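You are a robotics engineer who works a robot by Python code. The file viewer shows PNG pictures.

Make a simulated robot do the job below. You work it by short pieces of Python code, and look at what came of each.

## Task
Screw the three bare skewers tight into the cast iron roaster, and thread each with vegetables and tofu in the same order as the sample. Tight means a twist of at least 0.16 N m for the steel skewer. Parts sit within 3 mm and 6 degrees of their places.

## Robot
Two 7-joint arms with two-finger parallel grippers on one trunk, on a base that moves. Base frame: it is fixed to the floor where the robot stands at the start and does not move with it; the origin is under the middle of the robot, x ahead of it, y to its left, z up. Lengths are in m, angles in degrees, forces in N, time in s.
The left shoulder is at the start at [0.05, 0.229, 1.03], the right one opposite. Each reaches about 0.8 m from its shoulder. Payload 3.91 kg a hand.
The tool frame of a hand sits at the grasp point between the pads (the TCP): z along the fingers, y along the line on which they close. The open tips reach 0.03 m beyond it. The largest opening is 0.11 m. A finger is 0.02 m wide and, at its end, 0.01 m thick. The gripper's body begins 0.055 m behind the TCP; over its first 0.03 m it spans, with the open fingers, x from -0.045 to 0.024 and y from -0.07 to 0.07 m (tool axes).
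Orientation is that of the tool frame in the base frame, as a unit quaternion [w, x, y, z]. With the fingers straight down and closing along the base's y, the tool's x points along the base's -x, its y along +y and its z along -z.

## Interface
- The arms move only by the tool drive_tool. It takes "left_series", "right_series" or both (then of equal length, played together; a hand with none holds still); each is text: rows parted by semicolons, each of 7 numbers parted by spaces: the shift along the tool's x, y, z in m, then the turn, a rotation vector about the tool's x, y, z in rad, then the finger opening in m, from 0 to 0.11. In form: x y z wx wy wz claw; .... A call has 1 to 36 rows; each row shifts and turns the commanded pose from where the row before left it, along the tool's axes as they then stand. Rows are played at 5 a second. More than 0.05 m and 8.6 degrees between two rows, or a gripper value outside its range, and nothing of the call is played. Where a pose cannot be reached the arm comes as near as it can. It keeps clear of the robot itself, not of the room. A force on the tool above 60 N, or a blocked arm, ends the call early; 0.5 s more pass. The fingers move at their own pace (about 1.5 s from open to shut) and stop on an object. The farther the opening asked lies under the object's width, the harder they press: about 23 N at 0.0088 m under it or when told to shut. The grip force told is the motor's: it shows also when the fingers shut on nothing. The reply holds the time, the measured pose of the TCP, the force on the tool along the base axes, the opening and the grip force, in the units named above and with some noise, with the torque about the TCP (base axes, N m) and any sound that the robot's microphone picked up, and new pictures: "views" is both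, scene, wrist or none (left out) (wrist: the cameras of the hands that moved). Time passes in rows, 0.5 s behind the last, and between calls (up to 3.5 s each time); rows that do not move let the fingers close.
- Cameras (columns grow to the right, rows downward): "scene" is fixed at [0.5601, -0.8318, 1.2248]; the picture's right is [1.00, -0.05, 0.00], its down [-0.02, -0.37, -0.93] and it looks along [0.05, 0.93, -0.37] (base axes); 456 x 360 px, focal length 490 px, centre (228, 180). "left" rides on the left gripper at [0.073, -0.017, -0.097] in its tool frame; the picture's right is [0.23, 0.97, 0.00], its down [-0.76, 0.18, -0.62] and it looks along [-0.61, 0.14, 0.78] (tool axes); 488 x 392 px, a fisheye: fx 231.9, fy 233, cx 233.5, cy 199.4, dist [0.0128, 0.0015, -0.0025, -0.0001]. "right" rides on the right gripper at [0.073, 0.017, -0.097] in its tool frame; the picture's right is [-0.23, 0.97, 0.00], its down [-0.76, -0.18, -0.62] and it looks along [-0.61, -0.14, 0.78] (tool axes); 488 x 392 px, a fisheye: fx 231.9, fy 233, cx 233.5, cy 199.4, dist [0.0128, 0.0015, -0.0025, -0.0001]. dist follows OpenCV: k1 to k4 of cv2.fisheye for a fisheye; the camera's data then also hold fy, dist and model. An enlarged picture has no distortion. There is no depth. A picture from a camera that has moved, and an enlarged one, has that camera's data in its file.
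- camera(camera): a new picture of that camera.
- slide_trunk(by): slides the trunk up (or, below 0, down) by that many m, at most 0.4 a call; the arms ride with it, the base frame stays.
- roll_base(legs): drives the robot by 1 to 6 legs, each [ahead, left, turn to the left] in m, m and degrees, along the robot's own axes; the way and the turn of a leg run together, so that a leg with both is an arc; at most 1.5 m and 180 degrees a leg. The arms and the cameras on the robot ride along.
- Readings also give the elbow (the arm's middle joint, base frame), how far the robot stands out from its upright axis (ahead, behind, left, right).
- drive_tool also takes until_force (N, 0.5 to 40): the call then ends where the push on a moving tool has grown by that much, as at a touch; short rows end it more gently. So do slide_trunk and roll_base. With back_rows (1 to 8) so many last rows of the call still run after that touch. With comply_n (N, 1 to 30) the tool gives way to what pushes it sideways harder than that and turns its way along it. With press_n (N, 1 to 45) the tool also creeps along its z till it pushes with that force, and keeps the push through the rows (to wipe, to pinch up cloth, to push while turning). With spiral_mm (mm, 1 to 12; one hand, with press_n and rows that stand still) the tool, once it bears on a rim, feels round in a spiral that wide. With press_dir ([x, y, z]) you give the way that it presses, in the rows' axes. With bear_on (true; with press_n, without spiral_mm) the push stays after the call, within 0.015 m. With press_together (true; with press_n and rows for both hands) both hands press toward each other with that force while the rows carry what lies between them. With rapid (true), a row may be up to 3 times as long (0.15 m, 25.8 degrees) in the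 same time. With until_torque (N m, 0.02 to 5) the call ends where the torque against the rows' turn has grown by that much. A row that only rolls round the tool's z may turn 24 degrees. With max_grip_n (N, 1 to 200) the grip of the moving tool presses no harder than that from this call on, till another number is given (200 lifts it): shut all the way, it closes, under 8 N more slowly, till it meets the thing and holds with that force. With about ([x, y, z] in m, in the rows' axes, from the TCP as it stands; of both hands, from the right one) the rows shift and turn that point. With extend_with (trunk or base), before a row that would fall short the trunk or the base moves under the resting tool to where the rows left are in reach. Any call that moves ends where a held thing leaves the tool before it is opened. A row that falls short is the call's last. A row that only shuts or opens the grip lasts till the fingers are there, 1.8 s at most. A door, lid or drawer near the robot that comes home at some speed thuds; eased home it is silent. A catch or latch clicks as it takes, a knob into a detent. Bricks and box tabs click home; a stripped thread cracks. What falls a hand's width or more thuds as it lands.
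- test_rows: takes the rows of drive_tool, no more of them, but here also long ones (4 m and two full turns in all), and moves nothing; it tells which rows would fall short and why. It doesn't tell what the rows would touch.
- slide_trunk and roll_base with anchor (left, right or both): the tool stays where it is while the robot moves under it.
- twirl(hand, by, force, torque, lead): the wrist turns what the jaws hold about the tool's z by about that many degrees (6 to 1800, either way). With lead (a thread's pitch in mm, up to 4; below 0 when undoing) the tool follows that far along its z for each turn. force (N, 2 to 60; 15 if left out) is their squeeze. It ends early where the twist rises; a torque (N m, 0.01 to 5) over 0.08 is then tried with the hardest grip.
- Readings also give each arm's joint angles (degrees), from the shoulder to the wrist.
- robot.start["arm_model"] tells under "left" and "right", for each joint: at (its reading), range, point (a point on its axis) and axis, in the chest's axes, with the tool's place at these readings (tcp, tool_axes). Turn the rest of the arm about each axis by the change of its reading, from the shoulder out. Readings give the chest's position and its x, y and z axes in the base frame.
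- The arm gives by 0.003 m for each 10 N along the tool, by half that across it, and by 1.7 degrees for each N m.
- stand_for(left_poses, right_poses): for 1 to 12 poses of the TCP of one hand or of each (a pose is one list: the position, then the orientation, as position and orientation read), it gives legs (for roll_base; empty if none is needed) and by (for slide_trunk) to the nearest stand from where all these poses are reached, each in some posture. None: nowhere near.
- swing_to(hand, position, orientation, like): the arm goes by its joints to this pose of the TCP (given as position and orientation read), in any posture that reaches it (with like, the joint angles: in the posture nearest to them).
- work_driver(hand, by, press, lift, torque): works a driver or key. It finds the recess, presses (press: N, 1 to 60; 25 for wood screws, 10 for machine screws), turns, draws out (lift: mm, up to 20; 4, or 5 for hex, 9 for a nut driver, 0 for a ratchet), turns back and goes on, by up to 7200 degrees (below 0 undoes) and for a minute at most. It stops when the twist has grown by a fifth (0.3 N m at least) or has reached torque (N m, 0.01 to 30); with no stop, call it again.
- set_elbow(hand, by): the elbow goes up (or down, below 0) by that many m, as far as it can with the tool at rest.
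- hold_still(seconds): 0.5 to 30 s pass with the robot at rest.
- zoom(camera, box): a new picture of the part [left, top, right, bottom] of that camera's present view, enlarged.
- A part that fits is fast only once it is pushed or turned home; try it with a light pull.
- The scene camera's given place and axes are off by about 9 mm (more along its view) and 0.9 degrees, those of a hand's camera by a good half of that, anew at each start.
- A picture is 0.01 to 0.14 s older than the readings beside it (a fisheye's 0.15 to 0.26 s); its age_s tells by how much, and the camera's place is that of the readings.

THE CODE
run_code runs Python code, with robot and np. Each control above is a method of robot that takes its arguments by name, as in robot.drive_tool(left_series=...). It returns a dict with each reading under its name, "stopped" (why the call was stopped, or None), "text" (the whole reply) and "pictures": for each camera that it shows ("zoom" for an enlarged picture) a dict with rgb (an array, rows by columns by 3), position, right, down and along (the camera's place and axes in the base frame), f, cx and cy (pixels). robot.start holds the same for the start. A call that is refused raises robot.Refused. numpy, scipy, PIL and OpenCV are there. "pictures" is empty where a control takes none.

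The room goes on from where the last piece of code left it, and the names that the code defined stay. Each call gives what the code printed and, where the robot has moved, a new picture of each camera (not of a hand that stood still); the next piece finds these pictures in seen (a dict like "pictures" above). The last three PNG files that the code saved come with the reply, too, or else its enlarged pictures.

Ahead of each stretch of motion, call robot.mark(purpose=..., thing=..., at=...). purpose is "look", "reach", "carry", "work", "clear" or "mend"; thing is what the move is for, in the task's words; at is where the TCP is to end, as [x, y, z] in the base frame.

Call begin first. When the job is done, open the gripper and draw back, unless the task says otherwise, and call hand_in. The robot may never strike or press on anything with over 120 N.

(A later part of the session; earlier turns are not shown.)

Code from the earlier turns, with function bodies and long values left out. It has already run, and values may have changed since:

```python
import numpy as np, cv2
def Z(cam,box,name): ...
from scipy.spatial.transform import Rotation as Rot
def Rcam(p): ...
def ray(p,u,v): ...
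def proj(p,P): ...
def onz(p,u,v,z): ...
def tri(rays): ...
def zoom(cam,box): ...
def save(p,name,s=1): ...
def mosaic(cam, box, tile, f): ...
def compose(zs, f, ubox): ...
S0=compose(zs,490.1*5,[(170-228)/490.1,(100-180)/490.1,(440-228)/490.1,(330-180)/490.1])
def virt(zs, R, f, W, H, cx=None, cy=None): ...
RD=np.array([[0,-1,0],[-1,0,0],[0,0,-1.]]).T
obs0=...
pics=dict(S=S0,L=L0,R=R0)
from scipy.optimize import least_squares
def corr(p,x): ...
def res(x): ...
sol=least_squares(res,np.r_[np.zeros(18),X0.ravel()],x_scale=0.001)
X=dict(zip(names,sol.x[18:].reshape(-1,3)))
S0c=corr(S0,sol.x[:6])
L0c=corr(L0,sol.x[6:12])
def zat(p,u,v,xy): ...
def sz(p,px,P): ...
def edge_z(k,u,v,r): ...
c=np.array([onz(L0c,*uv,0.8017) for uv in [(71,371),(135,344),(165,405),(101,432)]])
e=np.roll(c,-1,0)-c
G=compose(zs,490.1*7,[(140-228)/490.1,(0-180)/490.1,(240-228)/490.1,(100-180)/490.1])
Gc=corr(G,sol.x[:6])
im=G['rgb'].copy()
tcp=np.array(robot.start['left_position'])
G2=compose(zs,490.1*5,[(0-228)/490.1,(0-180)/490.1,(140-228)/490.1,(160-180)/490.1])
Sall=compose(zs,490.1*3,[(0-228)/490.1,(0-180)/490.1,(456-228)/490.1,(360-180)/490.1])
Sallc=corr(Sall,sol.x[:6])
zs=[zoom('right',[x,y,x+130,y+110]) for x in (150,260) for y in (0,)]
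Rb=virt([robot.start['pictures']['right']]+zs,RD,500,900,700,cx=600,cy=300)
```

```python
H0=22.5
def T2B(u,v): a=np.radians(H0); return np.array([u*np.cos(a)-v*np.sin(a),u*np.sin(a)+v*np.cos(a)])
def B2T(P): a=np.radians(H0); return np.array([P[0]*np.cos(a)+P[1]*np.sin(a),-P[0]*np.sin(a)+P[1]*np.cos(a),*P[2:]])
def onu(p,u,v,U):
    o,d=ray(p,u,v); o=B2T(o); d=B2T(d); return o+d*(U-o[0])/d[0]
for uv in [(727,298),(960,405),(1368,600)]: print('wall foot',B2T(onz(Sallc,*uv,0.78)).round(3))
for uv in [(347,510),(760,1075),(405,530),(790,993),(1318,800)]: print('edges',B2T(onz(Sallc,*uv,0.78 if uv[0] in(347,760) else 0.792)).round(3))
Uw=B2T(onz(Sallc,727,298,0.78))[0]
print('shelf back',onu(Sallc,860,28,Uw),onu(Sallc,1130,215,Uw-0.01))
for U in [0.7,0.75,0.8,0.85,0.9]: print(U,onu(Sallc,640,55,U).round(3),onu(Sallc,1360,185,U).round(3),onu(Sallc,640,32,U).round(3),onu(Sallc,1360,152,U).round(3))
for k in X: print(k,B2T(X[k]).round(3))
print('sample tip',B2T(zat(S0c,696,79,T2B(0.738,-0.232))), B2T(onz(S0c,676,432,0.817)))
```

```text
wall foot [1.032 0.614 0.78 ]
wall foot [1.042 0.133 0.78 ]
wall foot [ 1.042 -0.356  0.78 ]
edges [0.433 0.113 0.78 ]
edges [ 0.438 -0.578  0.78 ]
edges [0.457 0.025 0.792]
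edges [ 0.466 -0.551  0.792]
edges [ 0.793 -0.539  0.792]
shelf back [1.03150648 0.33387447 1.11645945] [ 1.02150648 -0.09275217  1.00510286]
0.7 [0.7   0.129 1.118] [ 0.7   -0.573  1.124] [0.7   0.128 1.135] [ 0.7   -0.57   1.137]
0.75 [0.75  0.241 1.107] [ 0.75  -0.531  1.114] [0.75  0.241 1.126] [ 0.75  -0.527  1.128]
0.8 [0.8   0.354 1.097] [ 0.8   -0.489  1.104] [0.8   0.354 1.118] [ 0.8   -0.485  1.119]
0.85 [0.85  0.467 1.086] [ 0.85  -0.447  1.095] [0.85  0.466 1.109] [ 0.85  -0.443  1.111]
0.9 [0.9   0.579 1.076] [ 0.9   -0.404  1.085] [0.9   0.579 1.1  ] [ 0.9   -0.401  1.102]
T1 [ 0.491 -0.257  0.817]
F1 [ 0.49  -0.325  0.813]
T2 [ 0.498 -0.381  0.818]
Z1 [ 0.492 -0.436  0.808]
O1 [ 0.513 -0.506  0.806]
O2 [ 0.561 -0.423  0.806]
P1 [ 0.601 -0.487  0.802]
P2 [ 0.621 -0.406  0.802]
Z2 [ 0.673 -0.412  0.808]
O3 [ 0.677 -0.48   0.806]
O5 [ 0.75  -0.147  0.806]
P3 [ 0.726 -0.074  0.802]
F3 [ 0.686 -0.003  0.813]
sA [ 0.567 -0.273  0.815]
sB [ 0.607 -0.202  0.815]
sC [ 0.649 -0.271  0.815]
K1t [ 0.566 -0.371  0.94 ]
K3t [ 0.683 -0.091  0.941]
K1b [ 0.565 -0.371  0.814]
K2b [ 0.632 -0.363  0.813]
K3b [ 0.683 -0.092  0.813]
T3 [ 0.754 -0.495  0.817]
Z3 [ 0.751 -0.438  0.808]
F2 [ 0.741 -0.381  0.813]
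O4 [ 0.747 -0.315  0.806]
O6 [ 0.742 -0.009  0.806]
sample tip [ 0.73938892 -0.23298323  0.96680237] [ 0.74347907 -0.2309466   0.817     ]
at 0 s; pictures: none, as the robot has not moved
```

```python
AM=robot.start['arm_model']
def rotm(ax,a):
    K=np.array([[0,-ax[2],ax[1]],[ax[2],0,-ax[0]],[-ax[1],ax[0],0]]); return np.eye(3)+np.sin(a)*K+(1-np.cos(a))*K@K
def fk(h,q,full=False):
    m=AM[h]; R=np.eye(3); t=np.zeros(3); pts=[];axs=[]
    for i in range(7):
        ax=np.array(m['axis'][i]); ax=ax/np.linalg.norm(ax); p=np.array(m['point'][i])
        pts.append(R@p+t); axs.append(R@ax)
        Ri=rotm(ax,np.radians(q[i]-m['at'][i])); t=R@(p-Ri@p)+t; R=R@Ri
    P=R@np.array(m['tcp'])+t; Rt=R@np.array(m['tool_axes']).T
    return (P,Rt,np.array(pts),np.array(axs)) if full else (P,Rt)
def ik(h,P,R,q0,n=150):
    rg=np.array(AM[h]['range']); mid=rg.mean(1); hw=(rg[:,1]-rg[:,0])/2; q=np.array(q0,float)
    for it in range(n):
        p,r,pts,axs=fk(h,q,True)
        e=np.r_[P-p,0.2*Rot.from_matrix(R@r.T).as_rotvec()]
        J=np.r_[np.cross(axs,p-pts).T,0.2*axs.T]
        Ji=J.T@np.linalg.inv(J@J.T+1e-5*np.eye(6))
        g=-((q-mid)/hw)**7*0.3*(it<n-15)
        dq=Ji@e+(np.eye(7)-Ji@J)@g
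        dq*=min(1,0.2/max(abs(dq).max(),1e-9))
        q=np.clip(q+np.degrees(dq),rg[:,0],rg[:,1])
    return q,np.linalg.norm(e),np.min(hw-abs(q-mid)),pts[3]
def Rz(a): return Rot.from_euler('z',a,degrees=True).as_matrix()
def Rtool(psi,th):
    # psi: heading of the fingers / camera side (base frame); th: tilt from straight down
    s,c=np.sin(np.radians(th)),np.cos(np.radians(th))
    return Rz(psi)@np.array([[c,0,s],[0,-1,0],[s,0,-c]])
print(np.linalg.det(Rtool(0,30)))
def chestpose(u,v,zc,Pt,psi,th,back=0.03):
    R=Rtool(psi,th); return np.array([Pt[0]-u,Pt[1]-v,Pt[2]-zc])-back*R[:,2],R
qr=AM['right']['at']; ql=AM['left']['at']
for u,zc in [(0.13,1.03),(0.13,1.15),(0.13,1.22)]:
    print('---',u,zc)
    q=np.array(qr)
    for nm,Pt,psi,th in [('K2',(0.632,-0.363,0.875),130,0),('K2',(0.632,-0.363,0.875),60,0),('Ctop',(0.649,-0.271,0.97),85,30),('Clow',(0.649,-0.271,0.825),85,30),('T3',(0.754,-0.495,0.80),20,30),('F1',(0.49,-0.325,0.8),30,30),('Z1',(0.492,-0.436,0.8),0,30),('Atop',(0.567,-0.273,0.97),30,30),('Btop',(0.607,-0.202,0.97),-35,30)]:
        q,e,m,el=ik('right',*chestpose(u,-0.27,zc,Pt,psi,th),q); print(nm,q.round(0),round(e,4),round(m),round(el[2]+zc,3))
    q=np.array(ql)
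    for nm,Pt,psi,th in [('K3',(0.683,-0.092,0.875),-150,0),('K3',(0.683,-0.092,0.875),-90,0),('Btop',(0.607,-0.202,0.97),-60,30),('O5',(0.75,-0.147,0.8),-60,30),('O6',(0.742,-0.009,0.8),-30,30),('T1',(0.49,-0.257,0.8),-60,30)]:
        q,e,m,el=ik('left',*chestpose(u,-0.27,zc,Pt,psi,th),q); print('L',nm,q.round(0),round(e,4),round(m),round(el[2]+zc,3))
```

```text
1.0
--- 0.13 1.03
K2 [ 107.   24. -103.   85.  -74.   86.  -71.] 0.0 29 1.111
K2 [ 107.   24. -103.   85.  -74.   86.   -1.] 0.0 29 1.111
Ctop [104.  25. -87.  80. -65.  74. -29.] 0.0 41 1.1
Clow [ 84.  27. -84.  86. -81.  66. -30.] 0.0 49 1.003
T3 [  83.   46.  -87.   86. -106.   60.   23.] 0.0 55 1.003
F1 [  89.   38.  -99.  140. -127.   76.   77.] 0.0 4 1.021
Z1 [  92.   53. -103.  144. -129.   86.   97.] 0.0164 0 1.031
Atop [115.  28. -91. 115. -91.  74.  60.] 0.0 29 1.151
Btop [ 124.  -10. -106.   74.  -79.   92.  113.] 0.0 13 1.196
L K3 [ 103.   30. -100.   75.  102.  -90.   73.] 0.0 25 1.091
L K3 [ 105.   30. -102.   75.  103.  -89.  133.] 0.0 26 1.096
L Btop [ 139.   34. -128.  106.  131.  -46.  171.] 0.0 1 1.222
L O5 [ 87.  34. -92.  72. 101. -58. 154.] 0.0 18 1.014
L O6 [  46.   -4.   20.   85.    4. -107.  137.] 0.0 8 0.827
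L T1 [  22.    3.  -30.  132.   31. -115.  172.] 0.0129 0 0.748
--- 0.13 1.15
K2 [ 89.  25. -99.  85. -90.  81. -69.] 0.0 34 1.144
K2 [ 89.  25. -99.  85. -90.  81.   1.] 0.0 34 1.144
Ctop [ 87.  27. -84.  86. -79.  68. -29.] 0.0 47 1.138
Clow [ 69.  25. -83.  80. -91.  59. -36.] 0.0 48 1.05
T3 [  71.   42.  -89.   78. -114.   47.   23.] 0.0 50 1.07
F1 [  65.   38. -102.  130. -152.   72.   73.] 0.0 12 1.039
Z1 [  67.   51. -106.  136. -156.   80.   97.] 0.0 8 1.062
Atop [  99.   28.  -97.  120. -112.   71.   68.] 0.0 24 1.19
Btop [ 107.  -10. -107.   80.  -95.   90.  123.] 0.0 13 1.234
L K3 [ 86.  31. -95.  75.  89. -83.  74.] 0.0 32 1.131
L K3 [ 86.  31. -94.  75.  88. -83. 134.] 0.0 32 1.13
L Btop [  43.   14.  -24.  111.   51. -111.  170.] 0.0 2 0.94
L O5 [ 42.   7. -14.  64.  37. -85. 131.] 0.0 30 0.936
L O6 [ 35.  -3.  21.  77.   7. -90. 133.] 0.0 20 0.908
L T1 [  -3.   -7.  -21.  124.   12. -100.  144.] 0.0 15 0.843
--- 0.13 1.22
K2 [ 80.  24. -98.  81. -98.  77. -70.] 0.0 38 1.165
K2 [ 80.  24. -98.  82. -98.  77.  -0.] 0.0 38 1.165
Ctop [ 78.  27. -83.  85. -86.  64. -31.] 0.0 50 1.162
Clow [ 62.  22. -83.  72. -94.  55. -42.] 0.0 45 1.084
T3 [  64.   38.  -91.   69. -115.   39.   22.] 0.0 49 1.109
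F1 [  54.   37. -102.  121. -162.   66.   70.] 0.0 2 1.064
Z1 [  60.   47. -111.  126. -164.   74.  101.] 0.0071 0 1.103
Atop [  88.   28. -100.  119. -125.   69.   70.] 0.0 25 1.206
Btop [  95.  -10. -107.   79. -106.   90.  125.] 0.0 13 1.243
L K3 [ 76.  29. -90.  71.  81. -79.  72.] 0.0 36 1.153
L K3 [ 74.  29. -86.  71.  78. -81. 132.] 0.0 34 1.144
L Btop [  30.    8.  -18.  110.   38. -108.  157.] 0.0 7 0.962
L O5 [ 41.   5. -13.  53.  37. -74. 124.] 0.0 28 0.998
L O6 [ 32.  -3.  22.  68.   9. -78. 130.] 0.0 20 0.968
L T1 [ -8.  -6. -20. 115.  12. -86. 139.] 0.0 17 0.913
at 0 s; pictures: none, as the robot has not moved
```

```python
def lookR(d):
    d=np.array(d,float); d/=np.linalg.norm(d); r=np.cross(d,[0,0,1.]); r/=np.linalg.norm(r); return np.stack([r,np.cross(d,r),d],1)
zs=[zoom('right',[x,y,x+70,y+70]) for x in (400,) for y in (270,320)]
Rs=virt([robot.start['pictures']['right']]+zs,lookR([0.3,0.9,-0.1]),600,700,500); save(Rs,'a.png')
zs=[zoom('left',[x,y,x+80,y+80]) for x in (400,) for y in (230,310)]
Ls=virt([robot.start['pictures']['left']]+zs,lookR([0.3,0.9,-0.1]),600,700,500); save(Ls,'b.png')
```

```text
at 0 s; pictures: a.png, b.png
```

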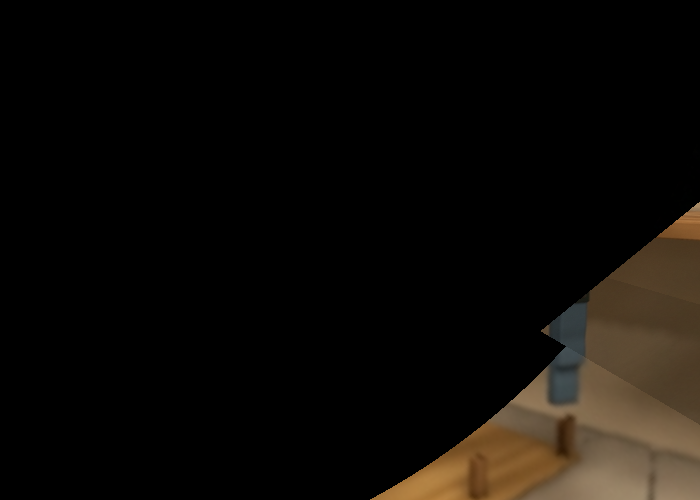

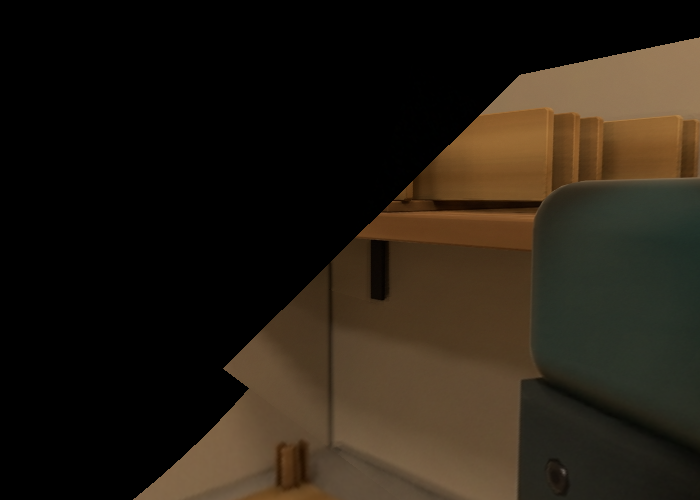

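```python
for U in [0.74,0.78,0.82,0.86]: print(U,onu(Ls,450,244,U).round(3),onu(Ls,450,217,U).round(3),onu(Sallc,640,55,U).round(3),onu(Sallc,640,32,U).round(3))
print(T2B(0.16,-0.24))
def quat(R):
    q=Rot.from_matrix(R).as_quat(); return [q[3],q[0],q[1],q[2]]
def Rq(q): return Rot.from_quat([q[1],q[2],q[3],q[0]]).as_matrix()
def tp(u,v,z,psi,th,back=0.03):
    R=Rtool(psi+H0,th); return list(np.r_[T2B(u,v),z]-back*R[:,2])+quat(R)
r=robot.stand_for(left_poses=[tp(0.75,-0.147,0.8,-80,30),tp(0.607,-0.202,0.97,-90,30)],right_poses=[tp(0.754,-0.495,0.8,60,30),tp(0.49,-0.325,0.8,100,30),tp(0.649,-0.271,0.97,85,30)])
print(r['text'])
```

```text
0.74 [0.74  0.177 1.103] [0.74  0.177 1.116] [0.74  0.219 1.109] [0.74  0.218 1.128]
0.78 [0.78  0.21  1.098] [0.78  0.21  1.113] [0.78  0.309 1.101] [0.78  0.309 1.121]
0.82 [0.82  0.243 1.094] [0.82  0.243 1.111] [0.82  0.399 1.093] [0.82  0.399 1.114]
0.86 [0.86  0.276 1.089] [0.86  0.276 1.108] [0.86  0.489 1.084] [0.86  0.489 1.107]
[ 0.23966475 -0.16050174]
legs: [[0.3, 0.0, 0.0], [0.0, 0.0, 15.0]]
by: 0.0
at 0 s; pictures: scene
```

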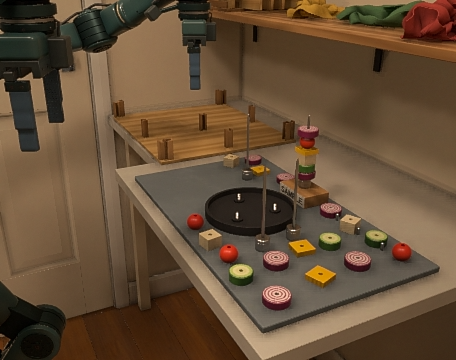

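```python
tgt=T2B(0.18,-0.24); a=np.radians(H0/2)
d=np.array([[np.cos(a),np.sin(a)],[-np.sin(a),np.cos(a)]])@tgt/(np.sin(a)/a)
robot.mark(purpose='reach',thing='bare skewers',at=list(np.r_[T2B(0.539,-0.451),1.057]))
r=robot.roll_base(legs=[[float(d[0]),float(d[1]),H0]]); print(r['text']); last=r
print(B2T(r['robot x, y, heading']))
```

```text
time_s: 2.5
left_position: [0.6875, 0.2529, 1.0326]
left_orientation: [0.001, -0.194, 0.981, 0.0]
left_contact_force: [0.6, -0.1, -0.3]
left_wrist_torque: [0.01, 0.01, -0.02]
left_finger_gap: 0.1101
left_finger_force: 0.1
left_joint angles: [102.1, 28.1, -72.9, 63.2, 89.6, -115.2, 36.6]
left_elbow: [0.4169, 0.3034, 1.0976]
right_position: [0.6664, -0.2125, 1.0559]
right_orientation: [0.0, -0.195, 0.981, 0.0]
right_contact_force: [0.6, 0.2, 1.0]
right_wrist_torque: [0.04, 0.01, -0.02]
right_finger_gap: 0.1102
right_finger_force: 0.0
right_joint angles: [110.4, 50.3, -72.1, 111.4, -63.3, 115.2, -110.7]
right_elbow: [0.6578, -0.483, 1.1117]
trunk travel left (down, up): [-0.25, 0.253]
robot x, y, heading: [0.2543, -0.1565, 22.4]
stands out: [0.603, 0.295, 0.428, 0.523]
chest position: [0.255, -0.1537, 1.03]
chest axes: [[0.9247, 0.3807, 0.0001], [-0.3807, 0.9247, 0.0001], [0.0, -0.0001, 1.0]]
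[ 0.17505261 -0.24190354 22.4       ]
at 3 s; pictures: scene, right, left
```

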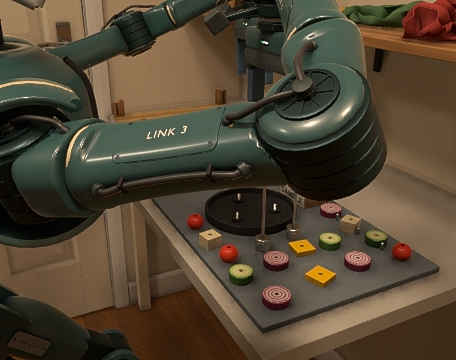

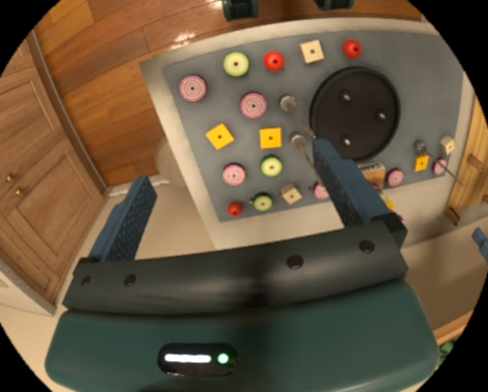

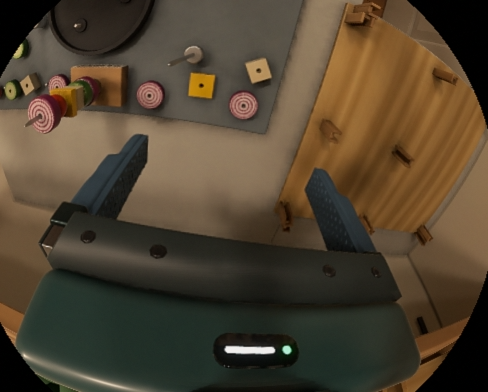

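```python
CAMX={'scene':np.zeros(6),'left':np.zeros(6),'right':np.zeros(6)}   # corrections in the camera's own axes
def cc(p,cam,x=None):
    x=CAMX[cam] if x is None else x
    R=Rcam(p); U,_,Vt=np.linalg.svd(R); R=U@Vt; q=dict(p); q['position']=np.array(p['position'])+R@x[:3]
    R2=R@Rot.from_rotvec(x[3:]).as_matrix(); q['right'],q['down'],q['along']=R2.T; return q
for cam,pp,x in [('scene',S0,sol.x[:6]),('left',robot.start['pictures']['left'],sol.x[6:12]),('right',robot.start['pictures']['right'],sol.x[12:18])]:
    R=Rcam(pp); CAMX[cam]=np.r_[R.T@x[:3],R.T@x[3:]]
def snap(cam): return robot.camera(camera=cam)['pictures'][cam]
def zoom_at(cam,full,P,rad,minhalf=20):
    u,v=proj(cc(full,cam),P); h,w=full['rgb'].shape[:2]
    dist=np.linalg.norm(P-full['position']); hw=max(minhalf,int(1.5*rad/dist*full['f'])+3)
    if not(2<u<w-2 and 2<v<h-2): return None
    l=int(np.clip(u-hw,0,w-2*hw)); t=int(np.clip(v-hw,0,h-2*hw))
    return zoom(cam,[l,t,l+2*hw,t+2*hw])
def ortho(z,P,rad,N=200,psi=None):
    # horizontal patch round P; up = table's u, right = -v
    psi=H0 if psi is None else psi
    g=(np.arange(N)-(N-1)/2)*2*rad/N; a,b=np.meshgrid(g,g); R=Rz(psi)
    W=P+(-b)[...,None]*R[:,0]+(-a)[...,None]*R[:,1]
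    uv=proj(z,W).astype(np.float32)
    return cv2.remap(z['rgb'],uv[...,0],uv[...,1],cv2.INTER_CUBIC),W
def findhole(im,mm,r0=3.3,search=5.0):
    # circle of radius about r0 (mm) with dark inside; mm = mm per pixel
    g=cv2.GaussianBlur(im[...,0].astype(np.float32)+0.3*im[...,1],(0,0),0.15/mm); g=np.log(g+25)
    N=g.shape[0]; k=int((r0+1.2)/mm); yy,xx=np.mgrid[-k:k+1,-k:k+1]*mm; rr=np.hypot(xx,yy)
    ki=((rr<r0-0.3)).astype(np.float32); ko=((rr>r0+0.2)&(rr<r0+1.1)).astype(np.float32)
    s=cv2.filter2D(g,-1,ko/ko.sum()-ki/ki.sum())
    yy,xx=np.mgrid[0:N,0:N]; s[np.hypot(xx-N/2,yy-N/2)*mm>search]=-9
    cy,cx=np.unravel_index(s.argmax(),s.shape); c=np.array([cx,cy],float); sc=s.max(); r=r0/mm
    from scipy.ndimage import map_coordinates as mc
    for it in range(2):
        an=np.linspace(0,2*np.pi,72,endpoint=False); rs=r+np.arange(-0.9/mm,0.9/mm,0.25)
        pr=mc(g,[c[1]+np.outer(np.sin(an),rs),c[0]+np.outer(np.cos(an),rs)],order=1,mode='nearest'); gr=np.gradient(pr,axis=1)
        re=rs[gr.argmax(1)]; pts=c+np.c_[np.cos(an),np.sin(an)]*re[:,None]
        f=least_squares(lambda x:np.hypot(*(pts-x[:2]).T)-x[2],[*c,r],loss='cauchy',f_scale=0.1/mm); c=f.x[:2]; r=f.x[2]
    return c,r*mm,float(np.median(abs(f.fun))*mm),float(sc)
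def Wat(W,c):
    from scipy.ndimage import map_coordinates as mc
    return np.array([mc(W[...,i],[[c[1]],[c[0]]],order=1,mode='nearest')[0] for i in range(3)])
VIEWS=[]; OBS=[]
def newview(cam,zs,sig=1):
    R=np.mean([Rcam(z) for z in zs],0); U,_,Vt=np.linalg.svd(R); R=U@Vt
    VIEWS.append(dict(cam=cam,position=np.mean([z['position'] for z in zs],0),right=R[:,0],down=R[:,1],along=R[:,2],sig=sig)); return len(VIEWS)-1
def camdir(zc,P):
    d=(P-zc['position'])@Rcam(zc); return d/np.linalg.norm(d)
def montage(tiles,name,cols=6):
    if not tiles: return
    h,w=tiles[0].shape[:2]; rows=(len(tiles)+cols-1)//cols; M=np.zeros((rows*h,min(cols,len(tiles))*w,3),np.uint8)
    for i,t in enumerate(tiles): M[i//cols*h:(i//cols+1)*h,i%cols*w:(i%cols+1)*w]=t
    save(M,name)
FOOD=['O1','O2','O3','O4','O5','O6','Z1','Z2','Z3','F1','F2','F3','P1','P2','P3','T1','T2','T3']
def survey(cam,keys,name,rad=0.012,search=6):
    full=snap(cam); tiles=[]; out={}; zs=[full]
    for k in keys:
        z=zoom_at(cam,full,X[k],0.024)
        if z is None: continue
        zs.append(z); zc=cc(z,cam); im,W=ortho(zc,X[k],rad); mm=2*rad/200*1000
        c,r,e,sc=findhole(im,mm,search=search); P=Wat(W,c); good=(2.9<r<3.9 and e<0.12 and sc>0.25)
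        if good: out[k]=dict(d=camdir(zc,P),P=P,z=z)
        im=im.copy(); cv2.circle(im,(int(c[0]*16),int(c[1]*16)),int(r/mm*16),(0,255,0) if good else (0,0,255),1,cv2.LINE_AA,4)
        cv2.putText(im,'%s %.2f %.2f %.2f'%(k,r,e,sc),(2,12),0,0.45,(0,255,255),1); tiles.append(im)
    montage(tiles,name); vi=newview(cam,zs)
    print(cam,'pose spread mm',(np.std([z['position'] for z in zs],0)*1000).round(2),(np.std([z['along'] for z in zs],0)*1000).round(2))
    return vi,out,full
vR,oR,fR=survey('right',FOOD,'a.png',search=8); vL,oL,fL=survey('left',FOOD,'b.png',search=8)
for o in (oR,oL):
    print({k:((o[k]['P']-X[k])[:2]*1000).round(1).tolist() for k in o})
```

```text
right pose spread mm [0. 0. 0.] [0. 0. 0.]
left pose spread mm [0. 0. 0.] [0. 0. 0.]
{'O1': [0.5, 0.7], 'O2': [1.1, 0.5], 'O3': [0.9, -0.1], 'O4': [1.6, -0.5], 'O5': [2.2, -1.3], 'Z2': [1.0, 0.1], 'Z3': [1.2, -0.8], 'F1': [1.4, 0.2], 'F2': [1.4, -0.6], 'F3': [2.7, -1.8], 'P1': [0.7, 0.2], 'P2': [0.9, -0.0], 'P3': [2.3, -1.5], 'T1': [1.7, -0.2], 'T2': [1.2, 0.4], 'T3': [1.1, -1.6]}
{'O4': [2.2, -1.4], 'O5': [2.7, -1.3], 'O6': [3.4, -2.3], 'Z2': [2.0, -1.5], 'F2': [2.2, -2.5], 'F3': [3.4, -0.9], 'P2': [1.9, -1.4], 'P3': [3.0, -1.0]}
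at 3 s; pictures: a.png, b.png
```

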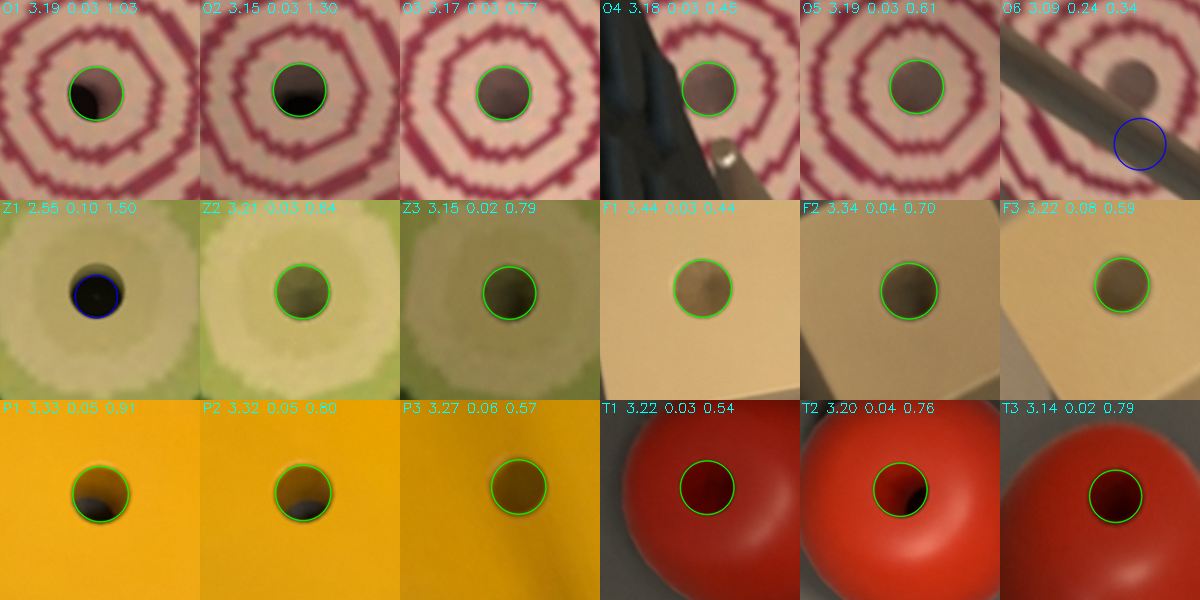

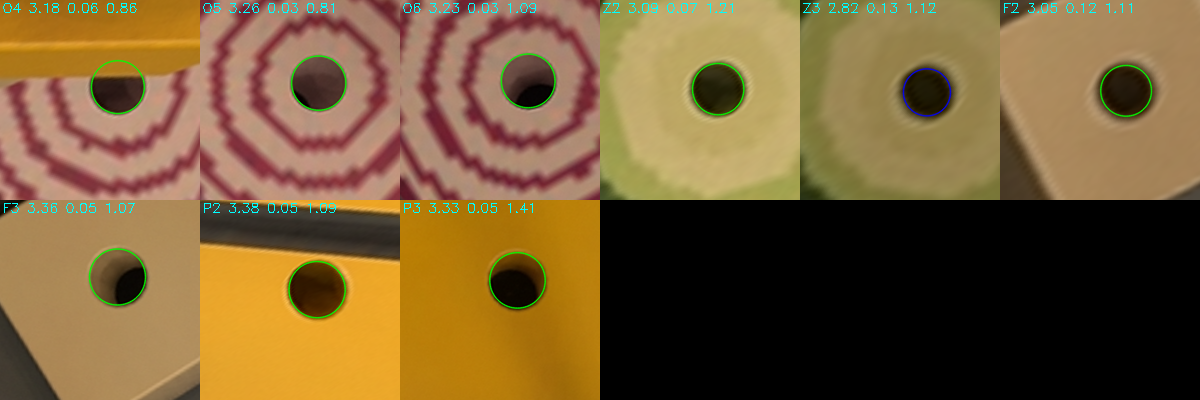

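```python
def addobs(vi,out,sig=0.0004,skip=()):
    for k,o in out.items():
        if k not in skip: OBS.append((vi,k,o['d'],sig))
addobs(vR,oR); addobs(vL,oL)
# start views (hand-picked)
for c,cam,base in [('S','scene',S0),('L','left',robot.start['pictures']['left']),('R','right',robot.start['pictures']['right'])]:
    vi=newview(cam,[base])
    for k,o in obs0.items():
        if c in o:
            _,d=ray(pics[c],*o[c]); d=d@Rcam(base); OBS.append((vi,k,d/np.linalg.norm(d),(0.0005 if c=='S' else 0.001)*(1 if k in FOOD else 2)))
    if c=='S':
        vS=vi
        for k,uv in dict(T3=(1164,726),Z3=(1033,676),F2=(904,597),O4=(805,538),O6=(415,286)).items():
            _,d=ray(S0,*uv); d=d@Rcam(base); OBS.append((vi,k,d/np.linalg.norm(d),0.0005))
GROUPS=[['O1','O2','O3','O4','O5','O6'],['P1','P2','P3'],['F1','F2','F3'],['T1','T2','T3'],['Z1','Z2','Z3'],['sA','sB','sC'],['K1t','K3t'],['K1b','K2b','K3b']]
def ba(verbose=True):
    ks=sorted({o[1] for o in OBS}); cams=['scene','left','right']; nv=len(VIEWS)
    vi=np.array([o[0] for o in OBS]); ki=np.array([ks.index(o[1]) for o in OBS]); D=np.array([o[2] for o in OBS]); sg=np.array([o[3] for o in OBS])
    VP=np.array([v['position'] for v in VIEWS]); VR=np.array([Rcam(v) for v in VIEWS]); ci=np.array([cams.index(v['cam']) for v in VIEWS]); vs=np.array([v['sig'] for v in VIEWS])
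    e1=np.cross(D,[0,1,0.]); e1/=np.linalg.norm(e1,axis=1)[:,None]; e2=np.cross(D,e1)
    X0=np.array([X[k] for k in ks]); gi=[[ks.index(k) for k in g if k in ks] for g in GROUPS]
    def res(x):
        cx=x[:18].reshape(3,6); vx=x[18:18+6*nv].reshape(nv,6); P=x[18+6*nv:].reshape(-1,3); t=cx[ci]+vx
        pos=VP+np.einsum('vij,vj->vi',VR,t[:,:3]); R=VR@Rot.from_rotvec(t[:,3:]).as_matrix()
        d=np.einsum('oi,oij->oj',P[ki]-pos[vi],R[vi]); d/=np.linalg.norm(d,axis=1)[:,None]
        r=[(d*e1).sum(1)/sg,(d*e2).sum(1)/sg,(cx/np.array([[.007]*3+[.012]*3,[.003]*3+[.006]*3,[.003]*3+[.006]*3])).ravel(),(vx/np.array([.0002]*3+[.0004]*3)/vs[:,None]).ravel(),((P-X0)/0.05).ravel()]
        r+=[(P[g,2]-P[g,2].mean())/0.0002 for g in gi if len(g)>1]
        return np.concatenate(r)
    s=least_squares(res,np.r_[np.concatenate([CAMX[c] for c in cams]),np.zeros(6*nv),X0.ravel()],x_scale=0.001,loss='soft_l1',f_scale=2)
    for i,c in enumerate(cams): CAMX[c]=s.x[6*i:6*i+6]
    for k,P in zip(ks,s.x[18+6*nv:].reshape(-1,3)): X[k]=P
    n=len(OBS); e=np.hypot(s.fun[:n],s.fun[n:2*n]); C=np.sqrt(np.diag(np.linalg.inv(s.jac.T@s.jac)))
    if verbose:
        print('cost',round(s.cost,1),'n',n,'bad',[(OBS[i][0],OBS[i][1],round(e[i],1)) for i in np.where(e>3)[0]])
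        for i,c in enumerate(cams): print(c,(CAMX[c]*1000).round(1),'+-',(C[6*i:6*i+6]*1000).round(1))
        print('views',(s.x[18:18+6*nv].reshape(nv,6)*1000).round(1).tolist())
    return s
ba()
for k in X: print(k,(B2T(X[k])*1000).round(1))
zr=[fR]+[zoom('right',[x,y,x+60,y+60]) for x in range(170,420,50) for y in range(30,200,50)]
RT=Rz(H0)@RD
R1=virt([cc(z,'right') for z in zr],RT,1100,1400,1150,cx=950,cy=1090); save(R1,'a.png')
```

```text
cost 13.4 n 78 bad []
scene [  3.9   5.   -3.3 -22.8   6.1  -2.2] +- [3.5 2.5 4.1 1.2 2.5 1.7]
left [ 0.2  0.9 -0.7 -2.7  1.1 13.3] +- [1.3 1.7 1.8 1.7 2.1 2.3]
right [ 1.6 -0.2  0.1  7.5  3.3 -2.6] +- [2.3 2.  2.  2.1 2.  2.2]
views [[-0.2, 0.0, 0.0, -0.0, -0.3, 0.0], [0.2, -0.0, 0.1, -0.1, 0.4, 0.0], [0.0, 0.0, -0.0, -0.0, 0.0, -0.0], [-0.2, 0.0, -0.1, 0.0, -0.4, 0.0], [0.2, -0.0, -0.0, 0.0, 0.3, -0.0]]
T1 [ 492.2 -256.3  815.4]
F1 [ 491.7 -323.8  811.2]
T2 [ 499.1 -380.7  815.5]
Z1 [ 493.1 -435.   805.4]
O1 [ 513.4 -505.6  803.5]
O2 [ 561.9 -422.9  803.4]
P1 [ 602.2 -486.5  799.3]
P2 [ 622.8 -405.4  799.3]
Z2 [ 675.  -412.   805.5]
O3 [ 678.3 -480.1  803.5]
O5 [ 753.9 -146.2  803.5]
P3 [729.5 -73.2 799.3]
F3 [690.6  -1.5 811.2]
sA [ 569.3 -272.3  813.1]
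sB [ 609.2 -201.4  813.1]
sC [ 650.9 -271.1  813.1]
K1t [ 566.9 -371.2  939. ]
K3t [686.9 -90.2 939. ]
K1b [ 566.8 -371.   811.3]
K2b [ 633.4 -362.5  811.3]
K3b [686.4 -90.2 811.3]
T3 [ 754.6 -496.3  815.5]
Z3 [ 752.2 -439.3  805.5]
F2 [ 742.2 -382.   811.2]
O4 [ 749.3 -315.4  803.5]
O6 [746.   -8.7 803.5]
at 3 s; pictures: a.png
```

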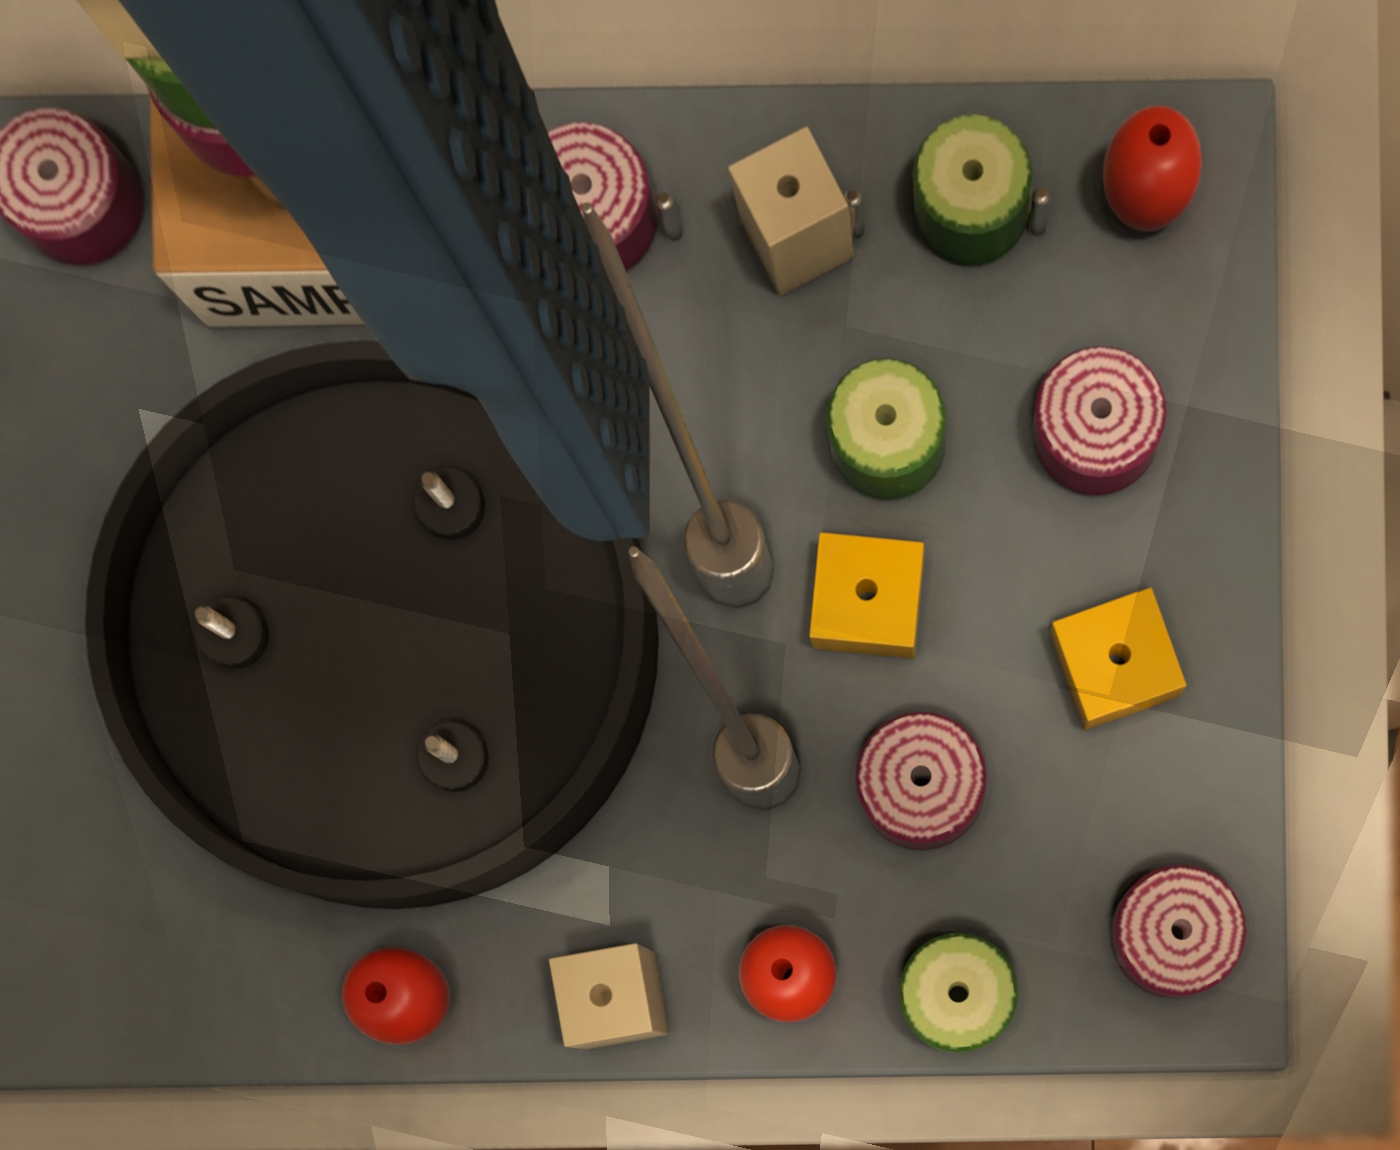

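```python
MOUNT={'left':[],'right':[]}; ST={}
def upd(r):
    global last
    last=r
    for h in ('left','right'):
        if h+'_position' not in r: continue
        p=snap(h); Rc=Rcam(p); U,_,Vt=np.linalg.svd(Rc); Rc=U@Vt
        P=np.array(r[h+'_position']); q=np.array(r[h+'_orientation']); R=Rq(q/np.linalg.norm(q))
        MOUNT[h].append((R.T@(p['position']-P),R.T@Rc))
        mt=np.median([m[0] for m in MOUNT[h]],0); U,_,Vt=np.linalg.svd(np.mean([m[1] for m in MOUNT[h]],0)); mR=U@Vt
        R2=Rc@mR.T; ST[h]=dict(P=p['position']-R2@mt,R=R2,gap=r[h+'_finger_gap'],pic=p)
for h in MOUNT:
    p=robot.start['pictures'][h]; R=Rq(robot.start[h+'_orientation']); MOUNT[h].append((R.T@(p['position']-robot.start[h+'_position']),R.T@Rcam(p)))
upd(last); GAP={'left':0.11,'right':0.11}
# a waypoint: [u,v,z,psi,tilt,gap] of the fingertips' middle (0.03 beyond the TCP), table frame
def w2pose(w):
    R=Rtool(w[3]+H0,w[4]); return np.r_[T2B(w[0],w[1]),w[2]]-0.03*R[:,2],R
PSI={'left':-180.,'right':180.}
def wnow(h):
    s=ST[h]; R=s['R']; y=R[:,1]; psi=np.degrees(np.arctan2(y[0],-y[1]))-H0; psi=PSI[h]+(psi-PSI[h]+180)%360-180; PSI[h]=psi
    f=Rz(psi+H0)[:,0]; th=np.degrees(np.arctan2(R[:,2]@f,-R[2,2]))
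    return np.r_[B2T(s['P']+0.03*R[:,2]),psi,th,GAP[h]]
def dense(ws,blend):
    ws=[np.array(w,float) for w in ws]; n=len(ws); out=[ws[0]]
    def L(a,b): return max(np.linalg.norm(a[:3]-b[:3]),np.hypot(a[3]-b[3],a[4]-b[4])/8.0*0.042,1e-6)
    prev=ws[0]
    for i in range(1,n):
        if i<n-1:
            b=blend[i-1] if hasattr(blend,'__len__') else blend
            fa=min(b/L(ws[i-1],ws[i]),0.5 if i>1 else 0.9); fb=min(b/L(ws[i],ws[i+1]),0.5 if i<n-2 else 0.9)
            a=ws[i]+(ws[i-1]-ws[i])*fa; c=ws[i]+(ws[i+1]-ws[i])*fb
            out+=[prev+(a-prev)*t for t in np.linspace(0,1,30)[1:]]
            out+=[(1-t)**2*a+2*t*(1-t)*ws[i]+t*t*c for t in np.linspace(0,1,30)[1:]]; prev=c
        else: out+=[prev+(ws[i]-prev)*t for t in np.linspace(0,1,30)[1:]]
    return np.array(out)
def timed(D,v=0.042,w=8.0,acc=0.5,v0=0.25,v1=0.2,N=None):
    T=np.array([w2pose(d)[0] for d in D])
    ds=np.maximum.reduce([np.linalg.norm(np.diff(T,axis=0),axis=1)/v,np.hypot(*np.diff(D[:,3:5],axis=0).T)/w,np.abs(np.diff(D[:,5]))/0.016,np.full(len(D)-1,1e-7)])
    s=np.r_[0,np.cumsum(ds)]; S=np.linspace(0,s[-1],600); sp=np.minimum.reduce([np.ones(600),np.sqrt(v0**2+2*acc*S),np.sqrt(v1**2+2*acc*0.6*(s[-1]-S))])
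    t=np.r_[0,np.cumsum(np.diff(S)/(0.5*(sp[1:]+sp[:-1])))]; n=max(1,int(np.ceil(t[-1]))) if N is None else N
    si=np.interp(np.arange(1,n+1)/n*t[-1],t,S)
    return np.stack([np.interp(si,s,D[:,j]) for j in range(6)],1)
def torows(h,W):
    P,R=ST[h]['P'],ST[h]['R']; rows=[]
    for w in W:
        P2,R2=w2pose(w); rows.append(np.r_[R.T@(P2-P),Rot.from_matrix(R.T@R2).as_rotvec(),np.clip(w[5],0,0.11)]); P,R=P2,R2
    return np.array(rows)
def txt(rows): return '; '.join(' '.join('%.6f'%x for x in r) for r in rows)
def plan(h,ws,blend=0.04,**k): return timed(dense([wnow(h)]+list(ws),blend),**k)
def show(r,hs):
    for h in hs:
        w=wnow(h); print(h,'t',r['time_s'],'tip',(w[:3]*1000).round(1),'psi,tilt',w[3:5].round(2),'gap',r[h+'_finger_gap'],'grip',r[h+'_finger_force'],'F',r[h+'_contact_force'],'T',r[h+'_wrist_torque'],'q',np.round(r[h+'_joint angles']).astype(int).tolist(),'elbow',B2T(r[h+'_elbow']).round(2))
    ex=[l for l in r['text'].split('\n') if not l.startswith(('left_','right_','time_s','trunk travel','robot x','stands out','chest'))]
    if r['stopped'] or ex: print('  >>',r['stopped'],ex)
def play(Ws,**k):
    n=max(len(W) for W in Ws.values()); a={}
    for h,W in Ws.items():
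        W=np.array(list(W)+[W[-1]]*(n-len(W))); a[h+'_series']=txt(torows(h,W))
    r=robot.drive_tool(**a,**k)
    for h,W in Ws.items(): GAP[h]=W[-1][5]; PSI[h]=W[-1][3]
    upd(r); show(r,Ws); return r
def test(h,W):
    print(robot.test_rows(**{h+'_series':txt(torows(h,W))})['text'][:700])
def mark(purpose,thing,w): robot.mark(purpose=purpose,thing=thing,at=[float(x) for x in w2pose(w)[0]])
print(wnow('right'),wnow('left'))
k=B2T(X['K2b']); w=[k[0],k[1],0.955,95,0,0.035]
W=plan('right',[w]); print(len(W)); test('right',W)
mark('reach','bare skewer',w); r=play({'right':W}); print(np.array(w))
```

```text
[ 5.34473683e-01 -4.51016571e-01  1.02647306e+00  1.79888248e+02
  2.02354583e-02  1.10000000e-01] [ 7.31543000e-01 -2.93267469e-02  1.00236113e+00 -1.80139649e+02
 -3.90296747e-02  1.10000000e-01]
13
every row is in reach
right t 5.9 tip [ 631.6 -361.5  955.5] psi,tilt [94.85 -0.11] gap 0.035 grip 0.0 F [-0.2, 0.3, 0.3] T [0.0, 0.01, 0.02] q [115, 32, -97, 94, -68, 95, -33] elbow [ 0.48 -0.62  1.14]
  >> None ["right joints allow a turn about the tool's z of: [230.0, -140.0]"]
[ 6.33437109e-01 -3.62498033e-01  9.55000000e-01  9.50000000e+01
  0.00000000e+00  3.50000000e-02]
at 6 s; pictures: scene, right
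```

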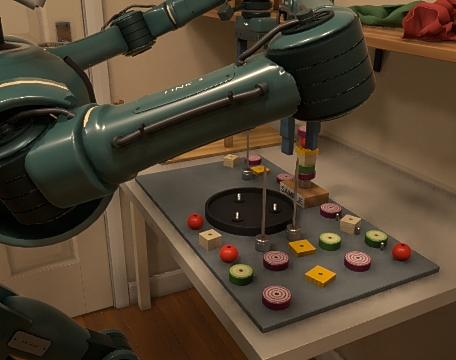

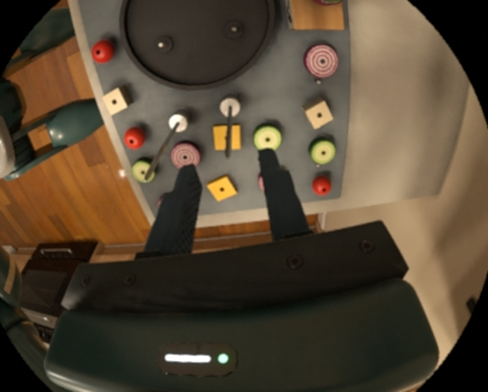

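```python
upd(last); print(wnow('right'))
v2,o2,f2=survey('right',FOOD,'a.png',search=8)
print({k:((o2[k]['P']-X[k])[:2]*1000).round(1).tolist() for k in o2})
addobs(v2,o2); ba()
def patches(cam,full,items,name,N=300,cols=4):
    tiles=[]; out={}
    for k,(P,rad) in items.items():
        z=zoom_at(cam,full,P,rad)
        if z is None: continue
        zc=cc(z,cam); im,W=ortho(zc,P,rad,N); out[k]=(zc,W,im.copy())
        g=np.clip((im/255.)**0.6*255,0,255).astype(np.uint8); cv2.drawMarker(g,(N//2,N//2),(0,255,0),0,10,1); cv2.putText(g,k,(2,14),0,0.5,(0,255,255),1); tiles.append(g)
    montage(tiles,name,cols); return out
k2t=X['K2b']+[0,0,X['K1t'][2]-X['K1b'][2]]
pt=patches('right',f2,{'sA':(X['sA'],0.015),'sC':(X['sC'],0.015),'K1b':(X['K1b'],0.015),'K2b':(X['K2b'],0.015),'K1t':(X['K1t'],0.0075),'K2t':(k2t,0.0075),'bA':(X['sA']-[0,0,0.013],0.015),'bC':(X['sC']-[0,0,0.013],0.015)},'b.png')
```

```text
[ 6.32001222e-01 -3.62311636e-01  9.54266366e-01  9.48455794e+01
 -1.39772128e-01  3.50000000e-02]
right pose spread mm [0. 0. 0.] [0. 0. 0.]
{'O2': [-3.2, -2.4], 'O4': [-3.1, -2.2], 'Z1': [-3.1, -2.1], 'Z2': [-3.1, -2.2], 'Z3': [-3.0, -2.2], 'F1': [-3.4, -2.2], 'F2': [-3.1, -2.2], 'P1': [-3.1, -2.3], 'T1': [-3.5, -2.2], 'T2': [-3.1, -2.3], 'T3': [-3.0, -2.1]}
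cost 15.8 n 89 bad []
scene [ -0.2   4.5  -1.1 -22.8   8.5  -1. ] +- [1.2 2.1 1.4 1.1 1.4 1.3]
left [ 1.1  0.2 -1.3 -2.7 -0.5 15.7] +- [0.8 1.4 1.7 1.6 1.5 1.2]
right [ 3.1 -2.1 -1.1  7.3  1.7 -0.2] +- [0.4 1.4 1.6 1.  1.  1. ]
views [[-0.2, 0.0, -0.0, 0.0, -0.3, -0.1], [0.2, -0.0, 0.1, -0.0, 0.4, 0.1], [-0.0, 0.0, -0.0, -0.0, 0.0, -0.0], [-0.2, 0.0, -0.1, 0.0, -0.4, -0.0], [0.2, -0.0, -0.0, 0.0, 0.3, -0.0], [0.0, -0.0, 0.0, -0.0, -0.0, 0.1]]
at 6 s; pictures: a.png, b.png
```

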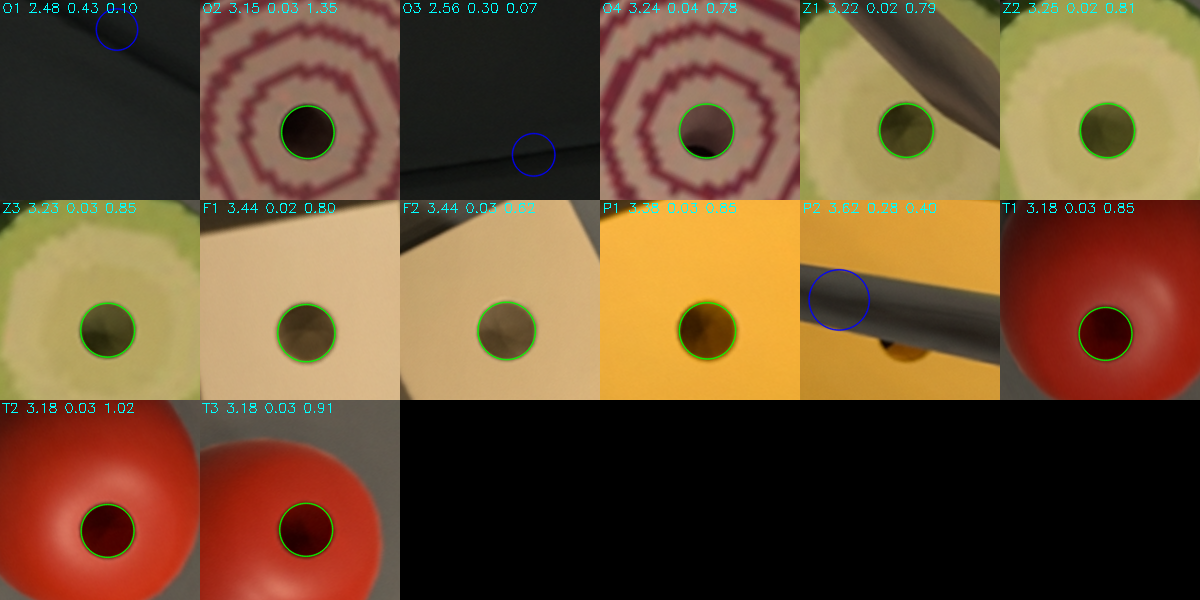

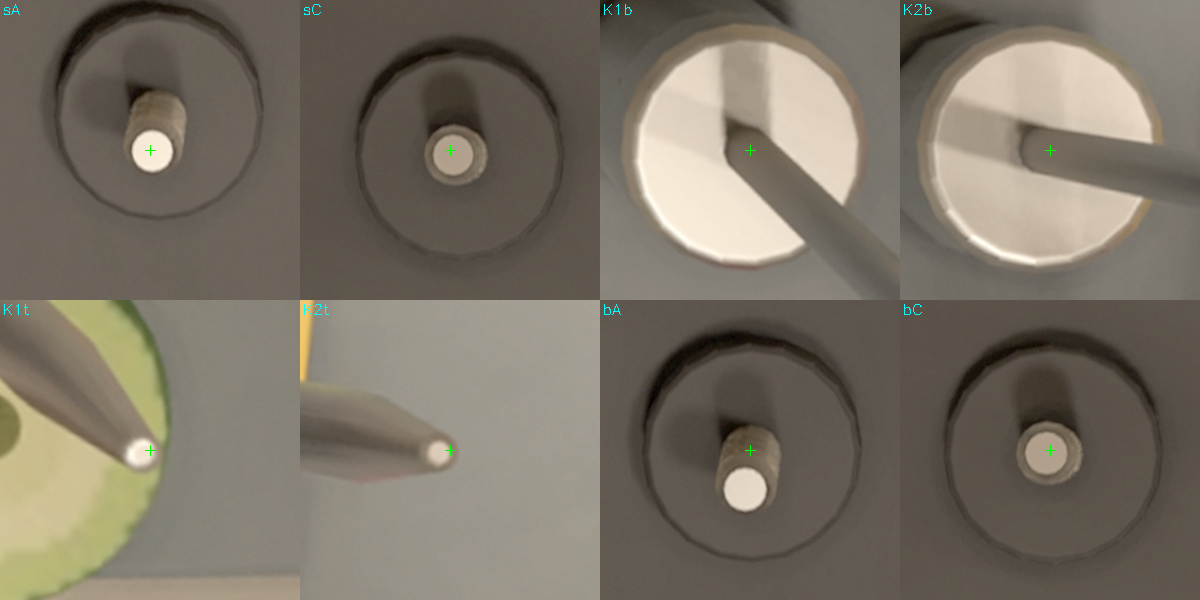

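```python
r=robot.camera(camera='right'); print([k for k in r.keys()]); print(r['text'][:600])
for h in MOUNT: print(h,[(m[0]*1000).round(1).tolist() for m in MOUNT[h]])
def finddisc(im,mm,r0,search=3.0,band=0.5,sign=1):
    from scipy.ndimage import map_coordinates as mc
    g=sign*cv2.GaussianBlur(im.astype(np.float32).mean(2),(0,0),1.2)
    N=g.shape[0]; k=int((r0+band+0.2)/mm); yy,xx=np.mgrid[-k:k+1,-k:k+1]*mm; rr=np.hypot(xx,yy)
    ki=((rr<r0*0.95)&(rr>r0-2*band)).astype(np.float32); ko=((rr>r0*1.0+0.1)&(rr<r0+band+0.1)).astype(np.float32)
    s=cv2.filter2D(g,-1,ki/ki.sum()-ko/ko.sum()); yy,xx=np.mgrid[0:N,0:N]; s[np.hypot(xx-N/2,yy-N/2)*mm>search]=-999
    cy,cx=np.unravel_index(s.argmax(),s.shape); c=np.array([cx,cy],float); sc=s.max(); r=r0/mm
    for it in range(2):
        an=np.linspace(0,2*np.pi,72,endpoint=False); rs=r+np.arange(-band/mm,band/mm,0.25)
        pr=mc(g,[c[1]+np.outer(np.sin(an),rs),c[0]+np.outer(np.cos(an),rs)],order=1,mode='nearest'); gr=-np.gradient(pr,axis=1)
        re=rs[gr.argmax(1)]; pts=c+np.c_[np.cos(an),np.sin(an)]*re[:,None]
        f=least_squares(lambda x:np.hypot(*(pts-x[:2]).T)-x[2],[*c,r],loss='cauchy',f_scale=0.1/mm); c=f.x[:2]; r=f.x[2]
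    return c,r*mm,float(np.median(abs(f.fun))*mm),float(sc)
KIND={'s':(2.05,0.008,0.5),'b':(11.0,0.016,0.6),'t':(0.65,0.005,0.3)}
def discs(cam,items,name,search=3.0,full=None):
    full=snap(cam) if full is None else full; out={}; tiles=[]
    for k,(P,kind) in items.items():
        r0,rad,band=KIND[kind]; z=zoom_at(cam,full,P,rad)
        if z is None: continue
        zc=cc(z,cam); N=300; im,W=ortho(zc,P,rad,N); mm=2*rad/N*1000
        c,r,e,sc=finddisc(im,mm,r0,search,band); Q=Wat(W,c); out[k]=dict(P=Q,d=camdir(zc,Q),z=z,r=r,e=e,sc=sc)
        g=np.clip((im/255.)**0.7*255,0,255).astype(np.uint8); cv2.circle(g,(int(c[0]*16),int(c[1]*16)),int(r/mm*16),(0,255,0),1,cv2.LINE_AA,4)
        cv2.putText(g,'%s %.2f %.2f %.0f'%(k,r,e,sc),(2,14),0,0.5,(0,255,255),1); tiles.append(g)
    montage(tiles,name,4); return out
X['K2t']=k2t; GROUPS[6]=['K1t','K2t','K3t']
d2=discs('right',{k:(X[k],kd) for k,kd in [('sA','s'),('sC','s'),('K1b','b'),('K2b','b'),('K1t','t'),('K2t','t')]},'b.png')
addobs(v2,d2); ba()
for k in ['sA','sB','sC','K1b','K1t','K2b','K2t','O1','T1']: print(k,(B2T(X[k])*1000).round(1))
```

```text
['stopped', 'text', 'taken', 'pictures']
taken
left [[71.6, -16.7, -97.2], [72.2, -16.2, -96.9], [72.1, -16.2, -96.8], [72.1, -16.2, -96.8]]
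right [[72.9, 16.9, -95.3], [72.5, 17.8, -96.5], [74.4, 16.2, -99.0], [74.4, 16.2, -99.0]]
cost 16.7 n 95 bad []
scene [ -0.3   4.3  -1.2 -22.9   8.6  -1.1] +- [1.2 2.1 1.4 1.1 1.4 1.3]
left [ 1.   0.1 -1.3 -2.7 -0.4 15.6] +- [0.8 1.4 1.7 1.6 1.5 1.2]
right [ 3.2 -2.1 -1.2  7.3  1.6 -0.3] +- [0.4 1.3 1.6 1.  0.9 1. ]
views [[-0.2, 0.0, -0.0, 0.0, -0.3, -0.1], [0.2, -0.0, 0.1, -0.0, 0.4, 0.0], [-0.0, 0.0, -0.0, -0.0, 0.0, -0.0], [-0.2, 0.0, -0.1, 0.0, -0.4, -0.0], [0.2, -0.0, -0.0, 0.0, 0.3, -0.0], [0.0, -0.0, 0.0, -0.0, -0.0, 0.1]]
sA [ 567.6 -271.   813.7]
sB [ 607.7 -200.2  813.7]
sC [ 648.7 -270.2  813.7]
K1b [ 564.9 -369.1  811.8]
K1t [ 565.  -369.1  939.3]
K2b [ 631.2 -360.3  811.8]
K2t [ 631.4 -360.5  939.3]
O1 [ 511.2 -503.5  804.1]
T1 [ 490.7 -254.6  816. ]
at 6 s; pictures: b.png
```

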